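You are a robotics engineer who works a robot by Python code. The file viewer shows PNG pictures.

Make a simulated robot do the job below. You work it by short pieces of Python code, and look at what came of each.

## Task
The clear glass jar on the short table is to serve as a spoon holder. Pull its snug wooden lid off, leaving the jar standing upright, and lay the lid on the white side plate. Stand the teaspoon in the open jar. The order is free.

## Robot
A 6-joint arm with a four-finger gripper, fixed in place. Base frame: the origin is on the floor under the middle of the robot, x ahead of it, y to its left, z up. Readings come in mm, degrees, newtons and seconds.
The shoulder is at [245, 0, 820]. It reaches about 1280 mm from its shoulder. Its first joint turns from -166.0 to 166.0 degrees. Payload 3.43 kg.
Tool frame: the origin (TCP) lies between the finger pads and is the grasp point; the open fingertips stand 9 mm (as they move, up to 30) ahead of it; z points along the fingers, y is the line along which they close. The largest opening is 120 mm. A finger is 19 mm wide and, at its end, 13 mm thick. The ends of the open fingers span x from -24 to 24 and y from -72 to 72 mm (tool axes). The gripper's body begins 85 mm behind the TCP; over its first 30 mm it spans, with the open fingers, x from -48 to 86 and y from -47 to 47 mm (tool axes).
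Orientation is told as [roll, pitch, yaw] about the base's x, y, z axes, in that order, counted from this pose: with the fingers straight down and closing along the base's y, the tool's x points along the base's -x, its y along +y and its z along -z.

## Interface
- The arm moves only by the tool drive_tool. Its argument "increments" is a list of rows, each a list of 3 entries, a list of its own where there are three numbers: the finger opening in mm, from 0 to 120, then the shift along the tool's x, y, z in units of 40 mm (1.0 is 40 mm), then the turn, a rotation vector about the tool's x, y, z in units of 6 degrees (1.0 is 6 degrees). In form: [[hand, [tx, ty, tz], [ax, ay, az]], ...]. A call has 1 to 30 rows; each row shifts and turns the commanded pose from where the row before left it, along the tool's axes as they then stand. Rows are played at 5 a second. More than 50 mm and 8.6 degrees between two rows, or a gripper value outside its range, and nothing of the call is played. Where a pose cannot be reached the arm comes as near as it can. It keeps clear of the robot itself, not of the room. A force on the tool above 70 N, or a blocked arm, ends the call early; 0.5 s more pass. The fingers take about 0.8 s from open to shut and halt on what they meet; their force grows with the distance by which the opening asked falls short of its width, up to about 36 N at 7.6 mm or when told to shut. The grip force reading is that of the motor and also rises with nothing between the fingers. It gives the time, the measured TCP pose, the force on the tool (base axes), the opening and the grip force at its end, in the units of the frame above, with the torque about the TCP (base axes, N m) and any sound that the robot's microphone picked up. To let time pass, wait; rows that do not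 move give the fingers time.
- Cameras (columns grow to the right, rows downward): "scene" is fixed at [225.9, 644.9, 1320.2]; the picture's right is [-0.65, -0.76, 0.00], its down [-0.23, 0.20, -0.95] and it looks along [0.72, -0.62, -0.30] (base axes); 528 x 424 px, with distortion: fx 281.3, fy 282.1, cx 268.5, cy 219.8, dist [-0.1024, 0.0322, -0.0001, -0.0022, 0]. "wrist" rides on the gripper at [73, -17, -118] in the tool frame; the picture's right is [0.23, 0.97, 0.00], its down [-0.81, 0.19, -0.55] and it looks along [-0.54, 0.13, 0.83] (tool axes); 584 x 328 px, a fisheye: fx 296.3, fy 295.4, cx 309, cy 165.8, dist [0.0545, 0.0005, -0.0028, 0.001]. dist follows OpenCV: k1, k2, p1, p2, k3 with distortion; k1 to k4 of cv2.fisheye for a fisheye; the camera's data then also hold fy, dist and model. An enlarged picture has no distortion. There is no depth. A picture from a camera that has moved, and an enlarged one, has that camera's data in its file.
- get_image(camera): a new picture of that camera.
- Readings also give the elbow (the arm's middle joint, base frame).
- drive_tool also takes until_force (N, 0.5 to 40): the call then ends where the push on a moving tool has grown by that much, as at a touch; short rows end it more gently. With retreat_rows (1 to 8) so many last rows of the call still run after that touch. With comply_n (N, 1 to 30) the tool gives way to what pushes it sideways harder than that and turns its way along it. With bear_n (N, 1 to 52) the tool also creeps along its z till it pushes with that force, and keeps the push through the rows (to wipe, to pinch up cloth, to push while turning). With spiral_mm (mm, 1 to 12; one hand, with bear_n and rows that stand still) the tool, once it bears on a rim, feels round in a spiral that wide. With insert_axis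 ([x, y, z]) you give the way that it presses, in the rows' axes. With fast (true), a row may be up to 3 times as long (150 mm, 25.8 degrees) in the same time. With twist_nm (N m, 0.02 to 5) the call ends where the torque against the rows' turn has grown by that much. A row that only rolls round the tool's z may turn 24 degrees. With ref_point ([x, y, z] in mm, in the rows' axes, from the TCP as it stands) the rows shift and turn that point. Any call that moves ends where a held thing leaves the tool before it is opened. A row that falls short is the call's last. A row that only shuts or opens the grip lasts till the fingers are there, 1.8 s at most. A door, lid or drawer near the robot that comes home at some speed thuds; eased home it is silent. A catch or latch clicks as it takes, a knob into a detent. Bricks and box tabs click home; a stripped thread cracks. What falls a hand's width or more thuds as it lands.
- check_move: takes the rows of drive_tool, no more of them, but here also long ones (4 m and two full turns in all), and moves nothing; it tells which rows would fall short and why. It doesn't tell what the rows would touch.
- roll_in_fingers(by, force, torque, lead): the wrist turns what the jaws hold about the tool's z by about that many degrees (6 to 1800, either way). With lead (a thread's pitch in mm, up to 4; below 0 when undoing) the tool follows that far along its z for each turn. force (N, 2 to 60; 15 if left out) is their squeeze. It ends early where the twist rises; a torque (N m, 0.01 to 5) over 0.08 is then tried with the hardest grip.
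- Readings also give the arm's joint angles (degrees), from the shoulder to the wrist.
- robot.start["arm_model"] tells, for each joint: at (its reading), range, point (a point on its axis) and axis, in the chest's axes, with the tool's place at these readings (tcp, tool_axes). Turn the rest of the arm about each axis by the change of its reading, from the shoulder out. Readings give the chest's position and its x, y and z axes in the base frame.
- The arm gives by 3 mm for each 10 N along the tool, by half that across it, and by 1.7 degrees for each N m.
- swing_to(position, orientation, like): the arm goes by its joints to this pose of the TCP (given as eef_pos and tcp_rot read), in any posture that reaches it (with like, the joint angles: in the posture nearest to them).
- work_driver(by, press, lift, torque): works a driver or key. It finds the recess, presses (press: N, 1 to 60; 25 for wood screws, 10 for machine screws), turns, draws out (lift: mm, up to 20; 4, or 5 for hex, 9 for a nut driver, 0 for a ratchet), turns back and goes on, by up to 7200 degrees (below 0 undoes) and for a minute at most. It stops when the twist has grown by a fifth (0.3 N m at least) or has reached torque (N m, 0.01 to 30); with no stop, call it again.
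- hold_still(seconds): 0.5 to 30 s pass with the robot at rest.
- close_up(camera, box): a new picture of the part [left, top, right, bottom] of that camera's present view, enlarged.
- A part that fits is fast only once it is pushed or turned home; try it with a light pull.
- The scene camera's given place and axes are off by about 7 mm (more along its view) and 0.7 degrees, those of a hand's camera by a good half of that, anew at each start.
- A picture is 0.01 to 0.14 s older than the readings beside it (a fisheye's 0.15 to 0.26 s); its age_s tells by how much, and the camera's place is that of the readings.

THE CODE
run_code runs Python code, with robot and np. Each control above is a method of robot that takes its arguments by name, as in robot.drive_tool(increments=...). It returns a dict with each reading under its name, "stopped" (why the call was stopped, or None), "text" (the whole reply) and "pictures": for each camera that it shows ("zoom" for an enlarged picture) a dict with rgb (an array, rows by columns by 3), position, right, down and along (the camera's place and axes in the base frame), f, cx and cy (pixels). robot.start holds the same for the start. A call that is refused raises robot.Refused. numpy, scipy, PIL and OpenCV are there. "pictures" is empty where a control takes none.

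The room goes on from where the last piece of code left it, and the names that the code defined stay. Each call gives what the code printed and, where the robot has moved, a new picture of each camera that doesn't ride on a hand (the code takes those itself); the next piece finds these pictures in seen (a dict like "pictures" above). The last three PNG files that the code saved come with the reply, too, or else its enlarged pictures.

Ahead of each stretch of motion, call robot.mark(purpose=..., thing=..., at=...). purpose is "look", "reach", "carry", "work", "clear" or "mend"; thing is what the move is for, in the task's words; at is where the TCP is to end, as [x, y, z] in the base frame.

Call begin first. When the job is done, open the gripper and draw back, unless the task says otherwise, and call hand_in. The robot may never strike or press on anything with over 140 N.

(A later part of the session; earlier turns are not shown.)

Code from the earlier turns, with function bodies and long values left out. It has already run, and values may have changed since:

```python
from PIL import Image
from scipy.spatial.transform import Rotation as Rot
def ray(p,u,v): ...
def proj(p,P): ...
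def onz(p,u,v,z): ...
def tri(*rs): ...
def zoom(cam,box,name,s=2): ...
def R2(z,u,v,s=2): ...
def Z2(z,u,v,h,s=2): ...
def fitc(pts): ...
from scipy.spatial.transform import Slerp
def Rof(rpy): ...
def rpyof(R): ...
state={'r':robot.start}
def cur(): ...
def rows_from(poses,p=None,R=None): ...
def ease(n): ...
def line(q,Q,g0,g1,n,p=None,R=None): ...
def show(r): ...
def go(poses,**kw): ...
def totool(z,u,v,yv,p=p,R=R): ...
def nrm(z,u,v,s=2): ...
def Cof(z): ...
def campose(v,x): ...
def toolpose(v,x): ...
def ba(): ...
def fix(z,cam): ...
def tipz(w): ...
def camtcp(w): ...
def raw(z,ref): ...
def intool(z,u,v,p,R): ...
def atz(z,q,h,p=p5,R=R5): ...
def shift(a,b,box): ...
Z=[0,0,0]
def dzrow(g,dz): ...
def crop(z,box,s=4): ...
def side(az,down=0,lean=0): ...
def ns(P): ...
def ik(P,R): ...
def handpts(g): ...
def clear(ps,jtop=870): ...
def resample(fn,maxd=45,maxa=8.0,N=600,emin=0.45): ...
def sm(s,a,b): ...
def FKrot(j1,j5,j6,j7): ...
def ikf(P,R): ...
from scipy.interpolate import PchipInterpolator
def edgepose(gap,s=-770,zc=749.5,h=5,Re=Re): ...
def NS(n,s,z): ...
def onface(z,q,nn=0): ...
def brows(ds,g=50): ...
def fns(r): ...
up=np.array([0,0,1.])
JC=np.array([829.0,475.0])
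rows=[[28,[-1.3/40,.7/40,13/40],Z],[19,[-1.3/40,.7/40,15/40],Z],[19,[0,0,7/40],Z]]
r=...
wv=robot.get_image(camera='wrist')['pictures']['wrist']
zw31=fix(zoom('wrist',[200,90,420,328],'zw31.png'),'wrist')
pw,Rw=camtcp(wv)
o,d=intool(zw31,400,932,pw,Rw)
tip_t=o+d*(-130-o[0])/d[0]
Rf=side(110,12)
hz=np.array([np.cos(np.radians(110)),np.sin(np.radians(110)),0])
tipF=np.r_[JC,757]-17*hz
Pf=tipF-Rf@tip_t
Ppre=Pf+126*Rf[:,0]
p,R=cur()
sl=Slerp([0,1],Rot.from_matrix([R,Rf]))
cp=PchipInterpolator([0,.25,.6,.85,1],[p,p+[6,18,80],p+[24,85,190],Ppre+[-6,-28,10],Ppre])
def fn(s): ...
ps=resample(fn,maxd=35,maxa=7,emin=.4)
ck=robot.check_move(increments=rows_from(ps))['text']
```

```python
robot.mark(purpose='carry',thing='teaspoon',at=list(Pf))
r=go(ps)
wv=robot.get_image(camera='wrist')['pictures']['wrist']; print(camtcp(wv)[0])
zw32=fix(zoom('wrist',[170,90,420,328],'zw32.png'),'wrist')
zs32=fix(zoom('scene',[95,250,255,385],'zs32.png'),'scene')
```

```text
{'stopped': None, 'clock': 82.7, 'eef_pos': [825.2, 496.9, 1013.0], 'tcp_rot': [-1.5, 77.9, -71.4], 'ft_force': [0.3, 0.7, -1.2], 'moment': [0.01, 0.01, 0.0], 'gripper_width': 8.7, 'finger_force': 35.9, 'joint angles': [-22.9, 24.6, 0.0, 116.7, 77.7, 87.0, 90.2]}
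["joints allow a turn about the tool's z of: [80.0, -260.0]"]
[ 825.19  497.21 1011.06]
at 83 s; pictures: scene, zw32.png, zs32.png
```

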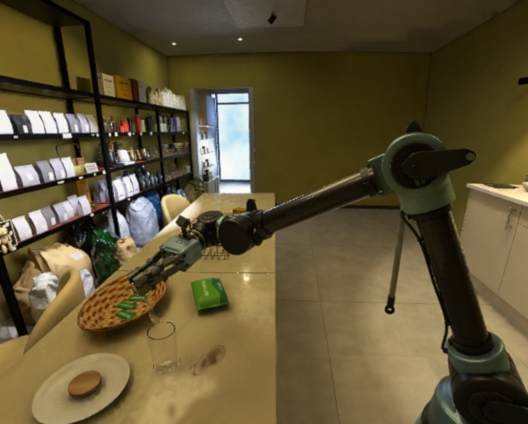

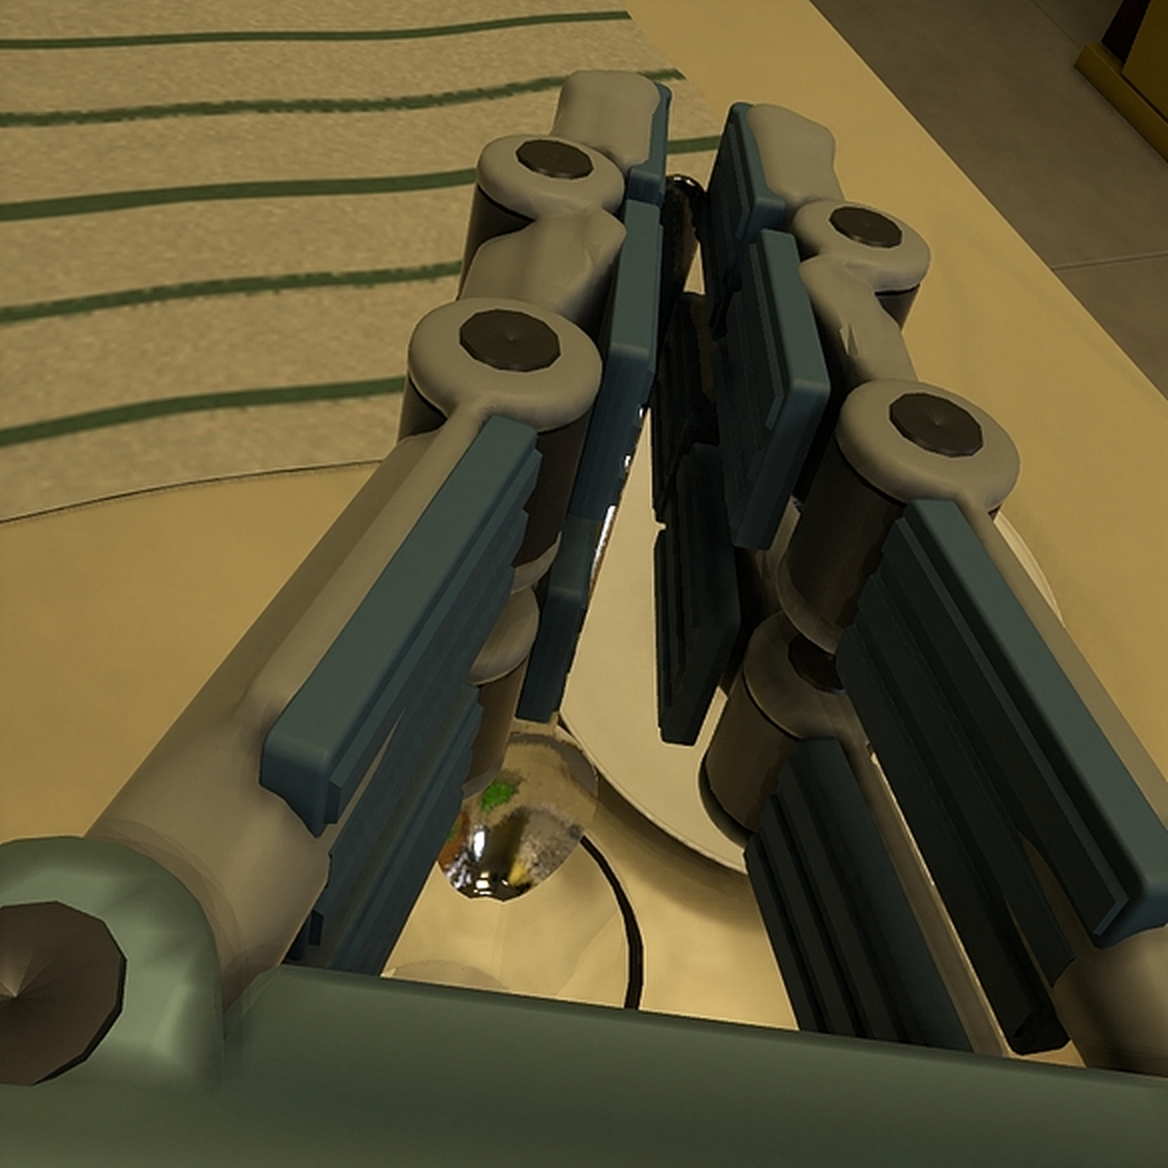

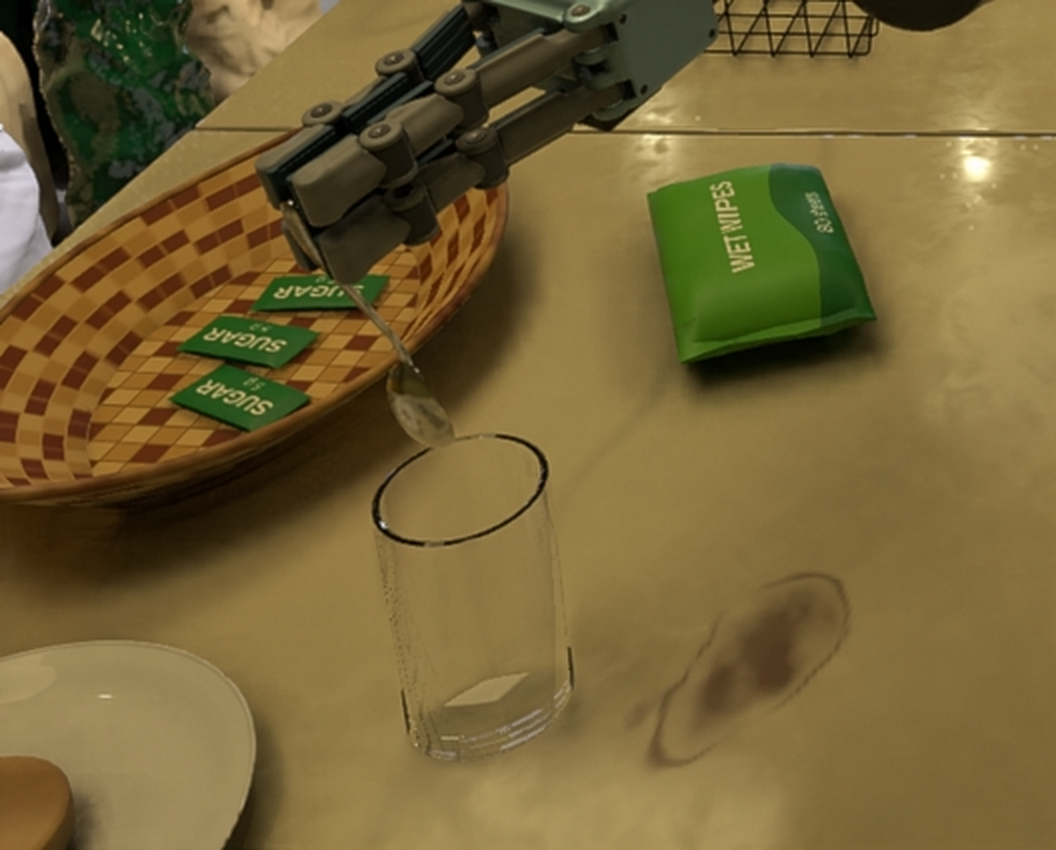

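```python
pw,Rw=camtcp(wv)
T,e=tri(R2(zw32,488,899),R2(zs32,449,444)); print('tip',T,e,Rw.T@(T-pw))
rim=[(373,510),(385,478),(420,451),(470,436),(510,435),(540,452),(549,475),(535,505),(495,532),(440,546),(395,540)]
print('rim scene',fitc([Z2(zs32,*q,858) for q in rim]))
print('rim wrist',[round(float(np.linalg.norm(Z2(zw32,*q,858)[:2]-JC)),1) for q in [(588,838),(615,870),(636,920),(643,965),(638,1005)]])
for nme,q in (('neck',(413,366)),('bowl back',(392,410))):
    o,d=intool(zs32,*q,pw,Rw); print(nme,o+d*(0-o[1])/d[1])
```

```text
tip [826.66 481.05 883.91] [2.4, 2.4] [-127.64   -3.61   11.27]
rim scene (array([829.2, 475.4,  33.9]), np.float64(0.9))
rim wrist [39.9, 39.5, 38.2, 37.0, 35.3]
neck [-88.88   0.     8.53]
bowl back [-98.96   0.    22.58]
at 83 s; pictures: none, as the robot has not moved
```

```python
JC=np.array([829.3,476.5]); p,R=cur(); p=(p+pw)/2
tip_t=np.array([-129,-1.5,12.]); tipF=np.r_[JC,761.5]-18*hz; Pf=tipF-R@tip_t; D=Pf-p; print(Pf,D)
for P in ([-24,18,28],[-24,-18,28],[-25.5,20,-3],[-24,18,-15]):
    Q=Pf+R@np.array(P); print(P,round(np.linalg.norm(Q[:2]-JC),1),round(Q[2],1))
fr=np.array([10,22,27,27,18,8])/112*(1-10/np.linalg.norm(D))
robot.mark(purpose='carry',thing='teaspoon',at=list(Pf))
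r=robot.drive_tool(increments=brows([D*f for f in fr],g=0)); state['r']=r; show(r)
r=robot.drive_tool(increments=brows([D/np.linalg.norm(D)*2]*5,g=0),until_force=2.5); state['r']=r; show(r)
zs33=fix(zoom('scene',[120,300,220,383],'zs33.png'),'scene')
```

```text
[832.28 474.71 890.14] [   7.08  -22.34 -121.89]
[-24, 18, 28] 28.1 860.7
[-24, -18, 28] 25.3 860.9
[-25.5, 20, -3] 24.6 865.7
[-24, 18, -15] 30.1 869.7
{'stopped': None, 'clock': 84.3, 'eef_pos': [831.8, 475.6, 898.0], 'tcp_rot': [-1.4, 77.9, -71.3], 'ft_force': [0.1, 1.2, -0.4], 'moment': [0.02, 0.03, 0.0], 'gripper_width': 8.7, 'finger_force': 35.9, 'joint angles': [-21.1, 31.7, 0.0, 129.6, 77.6, 88.7, 89.8]}
["joints allow a turn about the tool's z of: [80.0, -260.0]"]
{'stopped': None, 'clock': 85.6, 'eef_pos': [831.2, 472.5, 889.5], 'tcp_rot': [-1.4, 77.9, -71.3], 'ft_force': [0.0, -0.3, -1.0], 'moment': [0.03, 0.03, 0.05], 'gripper_width': 8.7, 'finger_force': 36.1, 'joint angles': [-20.9, 32.3, 0.0, 130.6, 77.6, 88.9, 89.8]}
["joints allow a turn about the tool's z of: [80.0, -260.0]"]
at 86 s; pictures: scene, zs33.png
```

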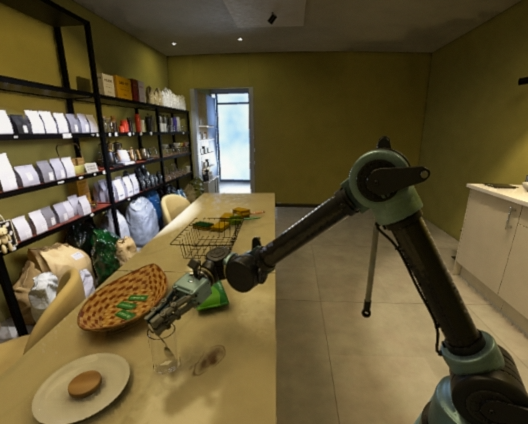

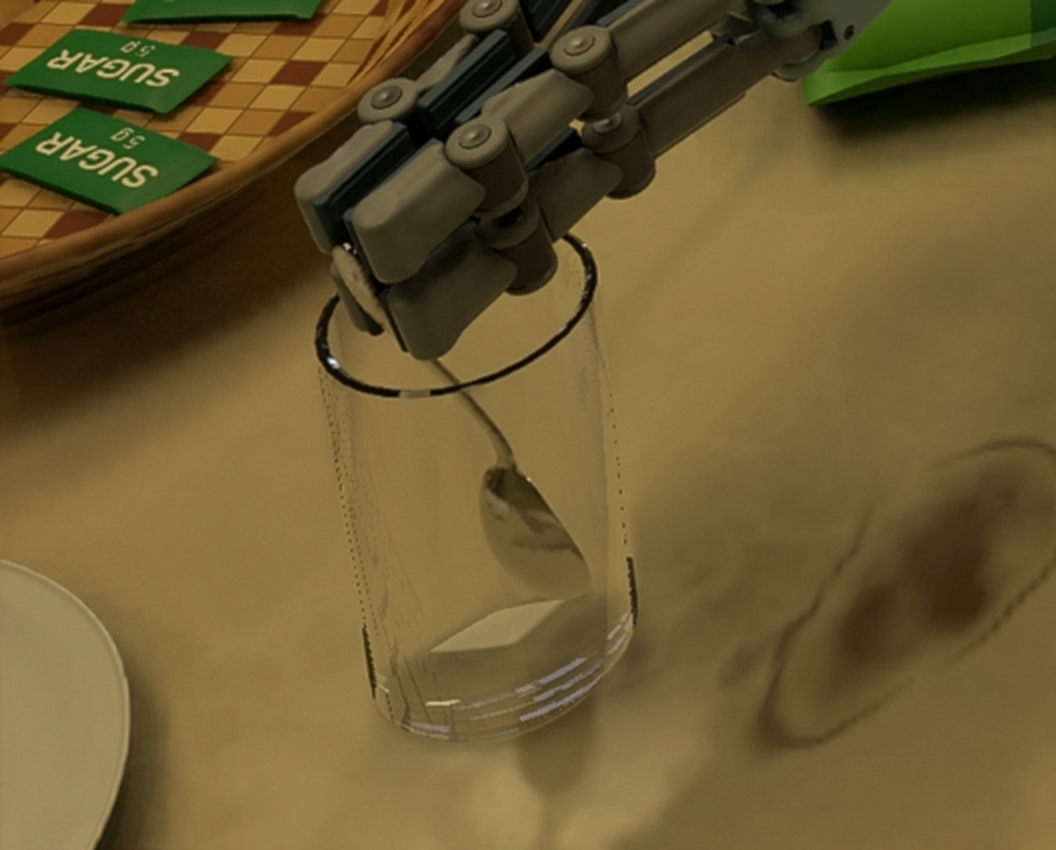

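```python
p,R=cur()
robot.mark(purpose='clear',thing='teaspoon',at=list(p-70*hz+90*up))
rows=brows([0*up],g=18)+brows([1.0*up],g=18)+brows([-4*hz+5*up],g=22)+brows([-14*hz+16*up],g=30)+brows([-22*hz+28*up],g=50)+brows([-20*hz+26*up],g=70)+brows([-10*hz+14*up],g=80)
r=robot.drive_tool(increments=rows); state['r']=r; show(r)
zs34=fix(zoom('scene',[120,300,220,383],'zs34.png'),'scene')
zo2=fix(zoom('scene',[0,205,290,424],'zo2.png'),'scene')
wv=robot.get_image(camera='wrist')['pictures']['wrist']
Image.fromarray(wv['rgb']).resize((1168,656),Image.LANCZOS).save('w34.png')
```

```text
{'stopped': None, 'clock': 87.7, 'eef_pos': [856.7, 408.2, 980.3], 'tcp_rot': [-1.2, 77.7, -71.3], 'ft_force': [0.9, 0.1, 0.4], 'moment': [-0.02, -0.01, 0.0], 'gripper_width': 79.5, 'finger_force': 0.0, 'joint angles': [-15.2, 26.2, 0.0, 120.2, 77.4, 94.4, 88.5]}
["joints allow a turn about the tool's z of: [80.0, -260.0]"]
at 88 s; pictures: scene, zs34.png, zo2.png, w34.png
```

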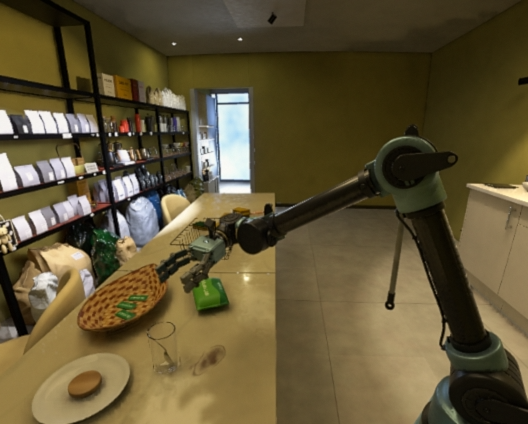

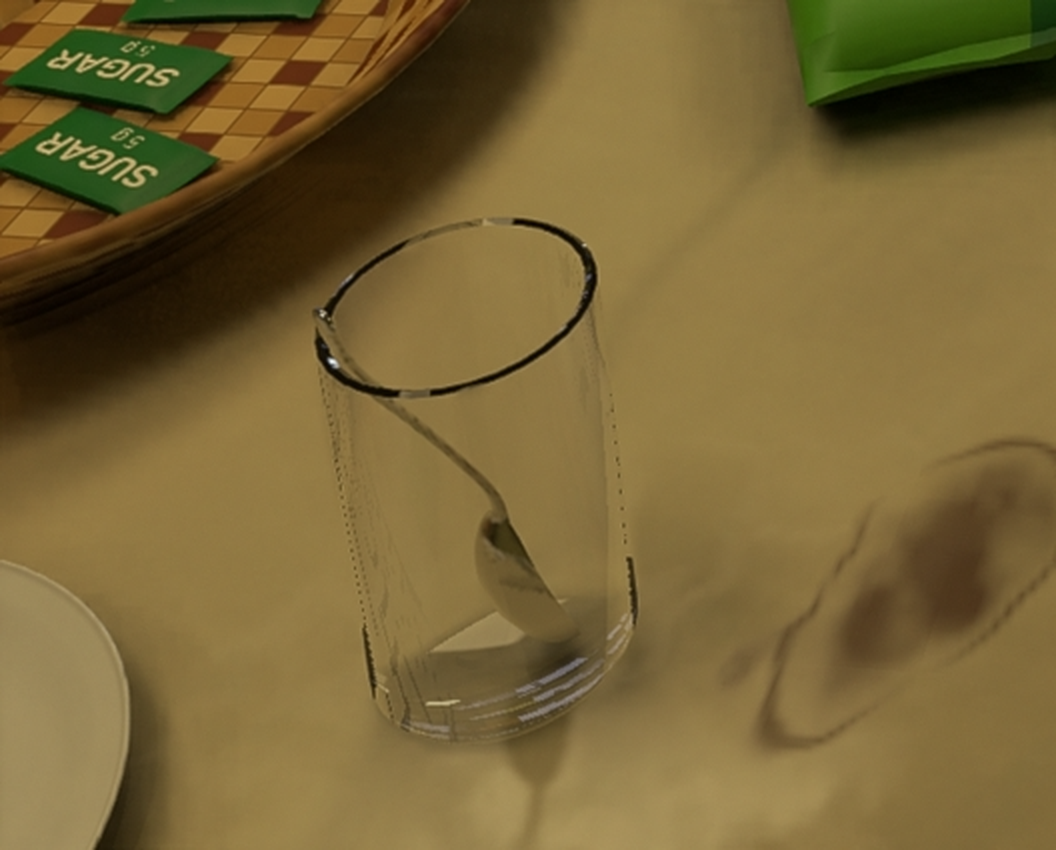

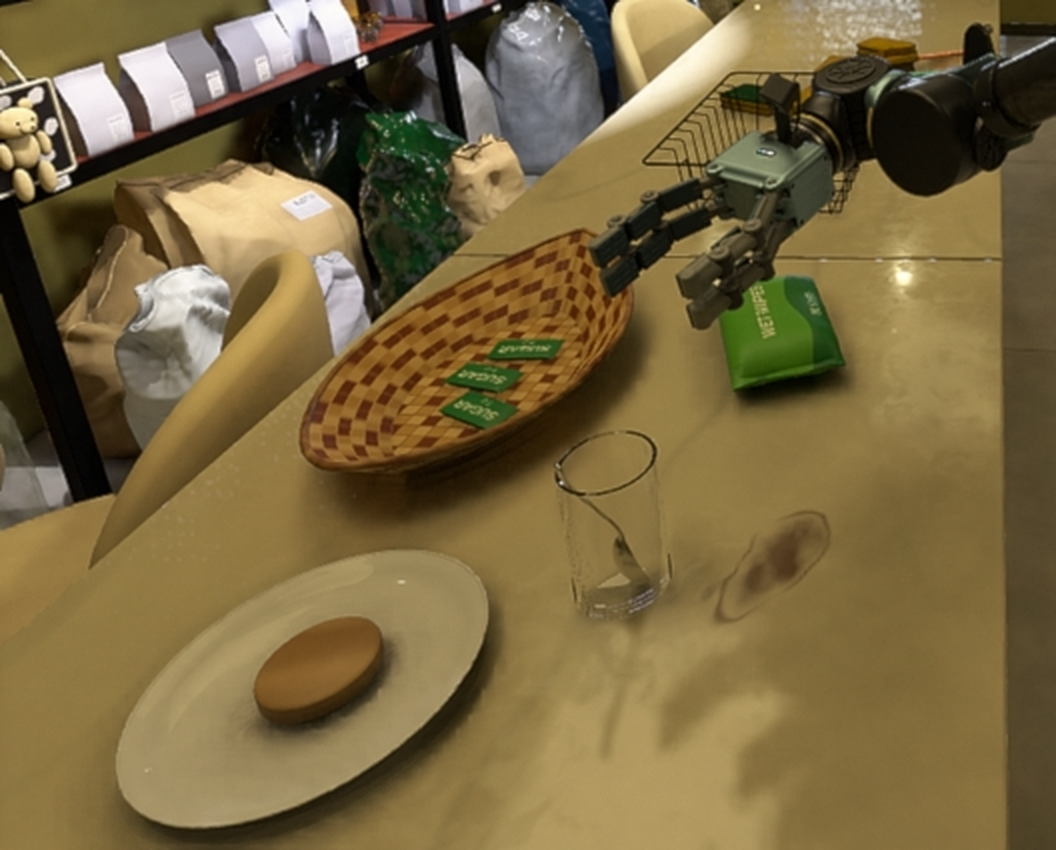

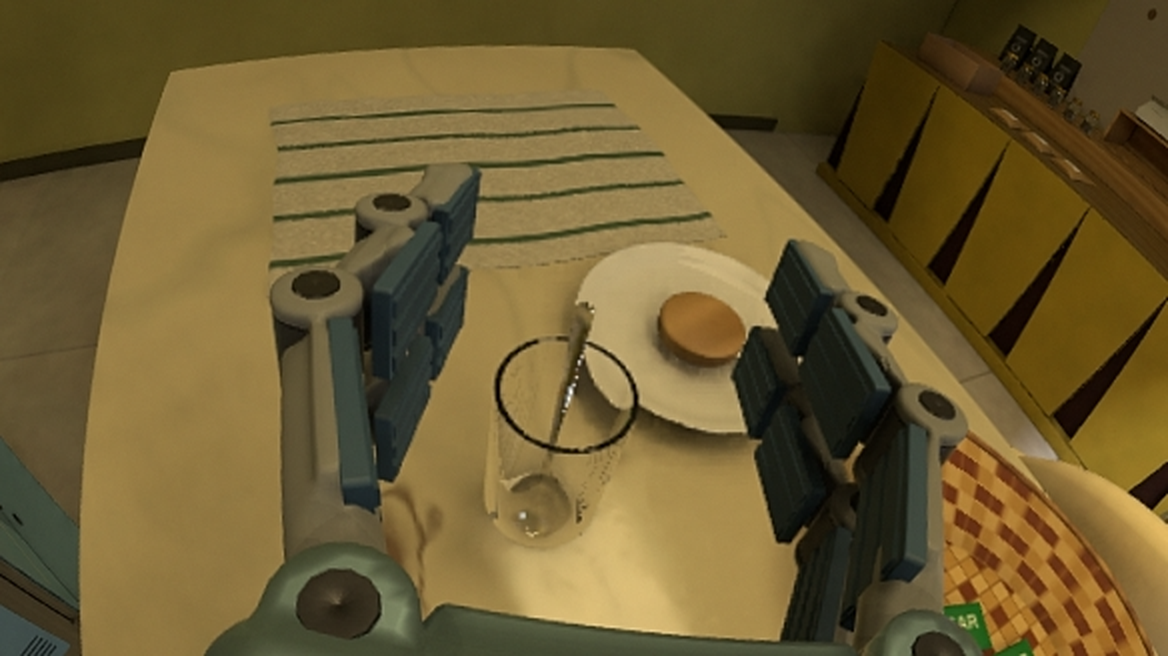

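Request:
hand_in()

```text
Handed in.
```

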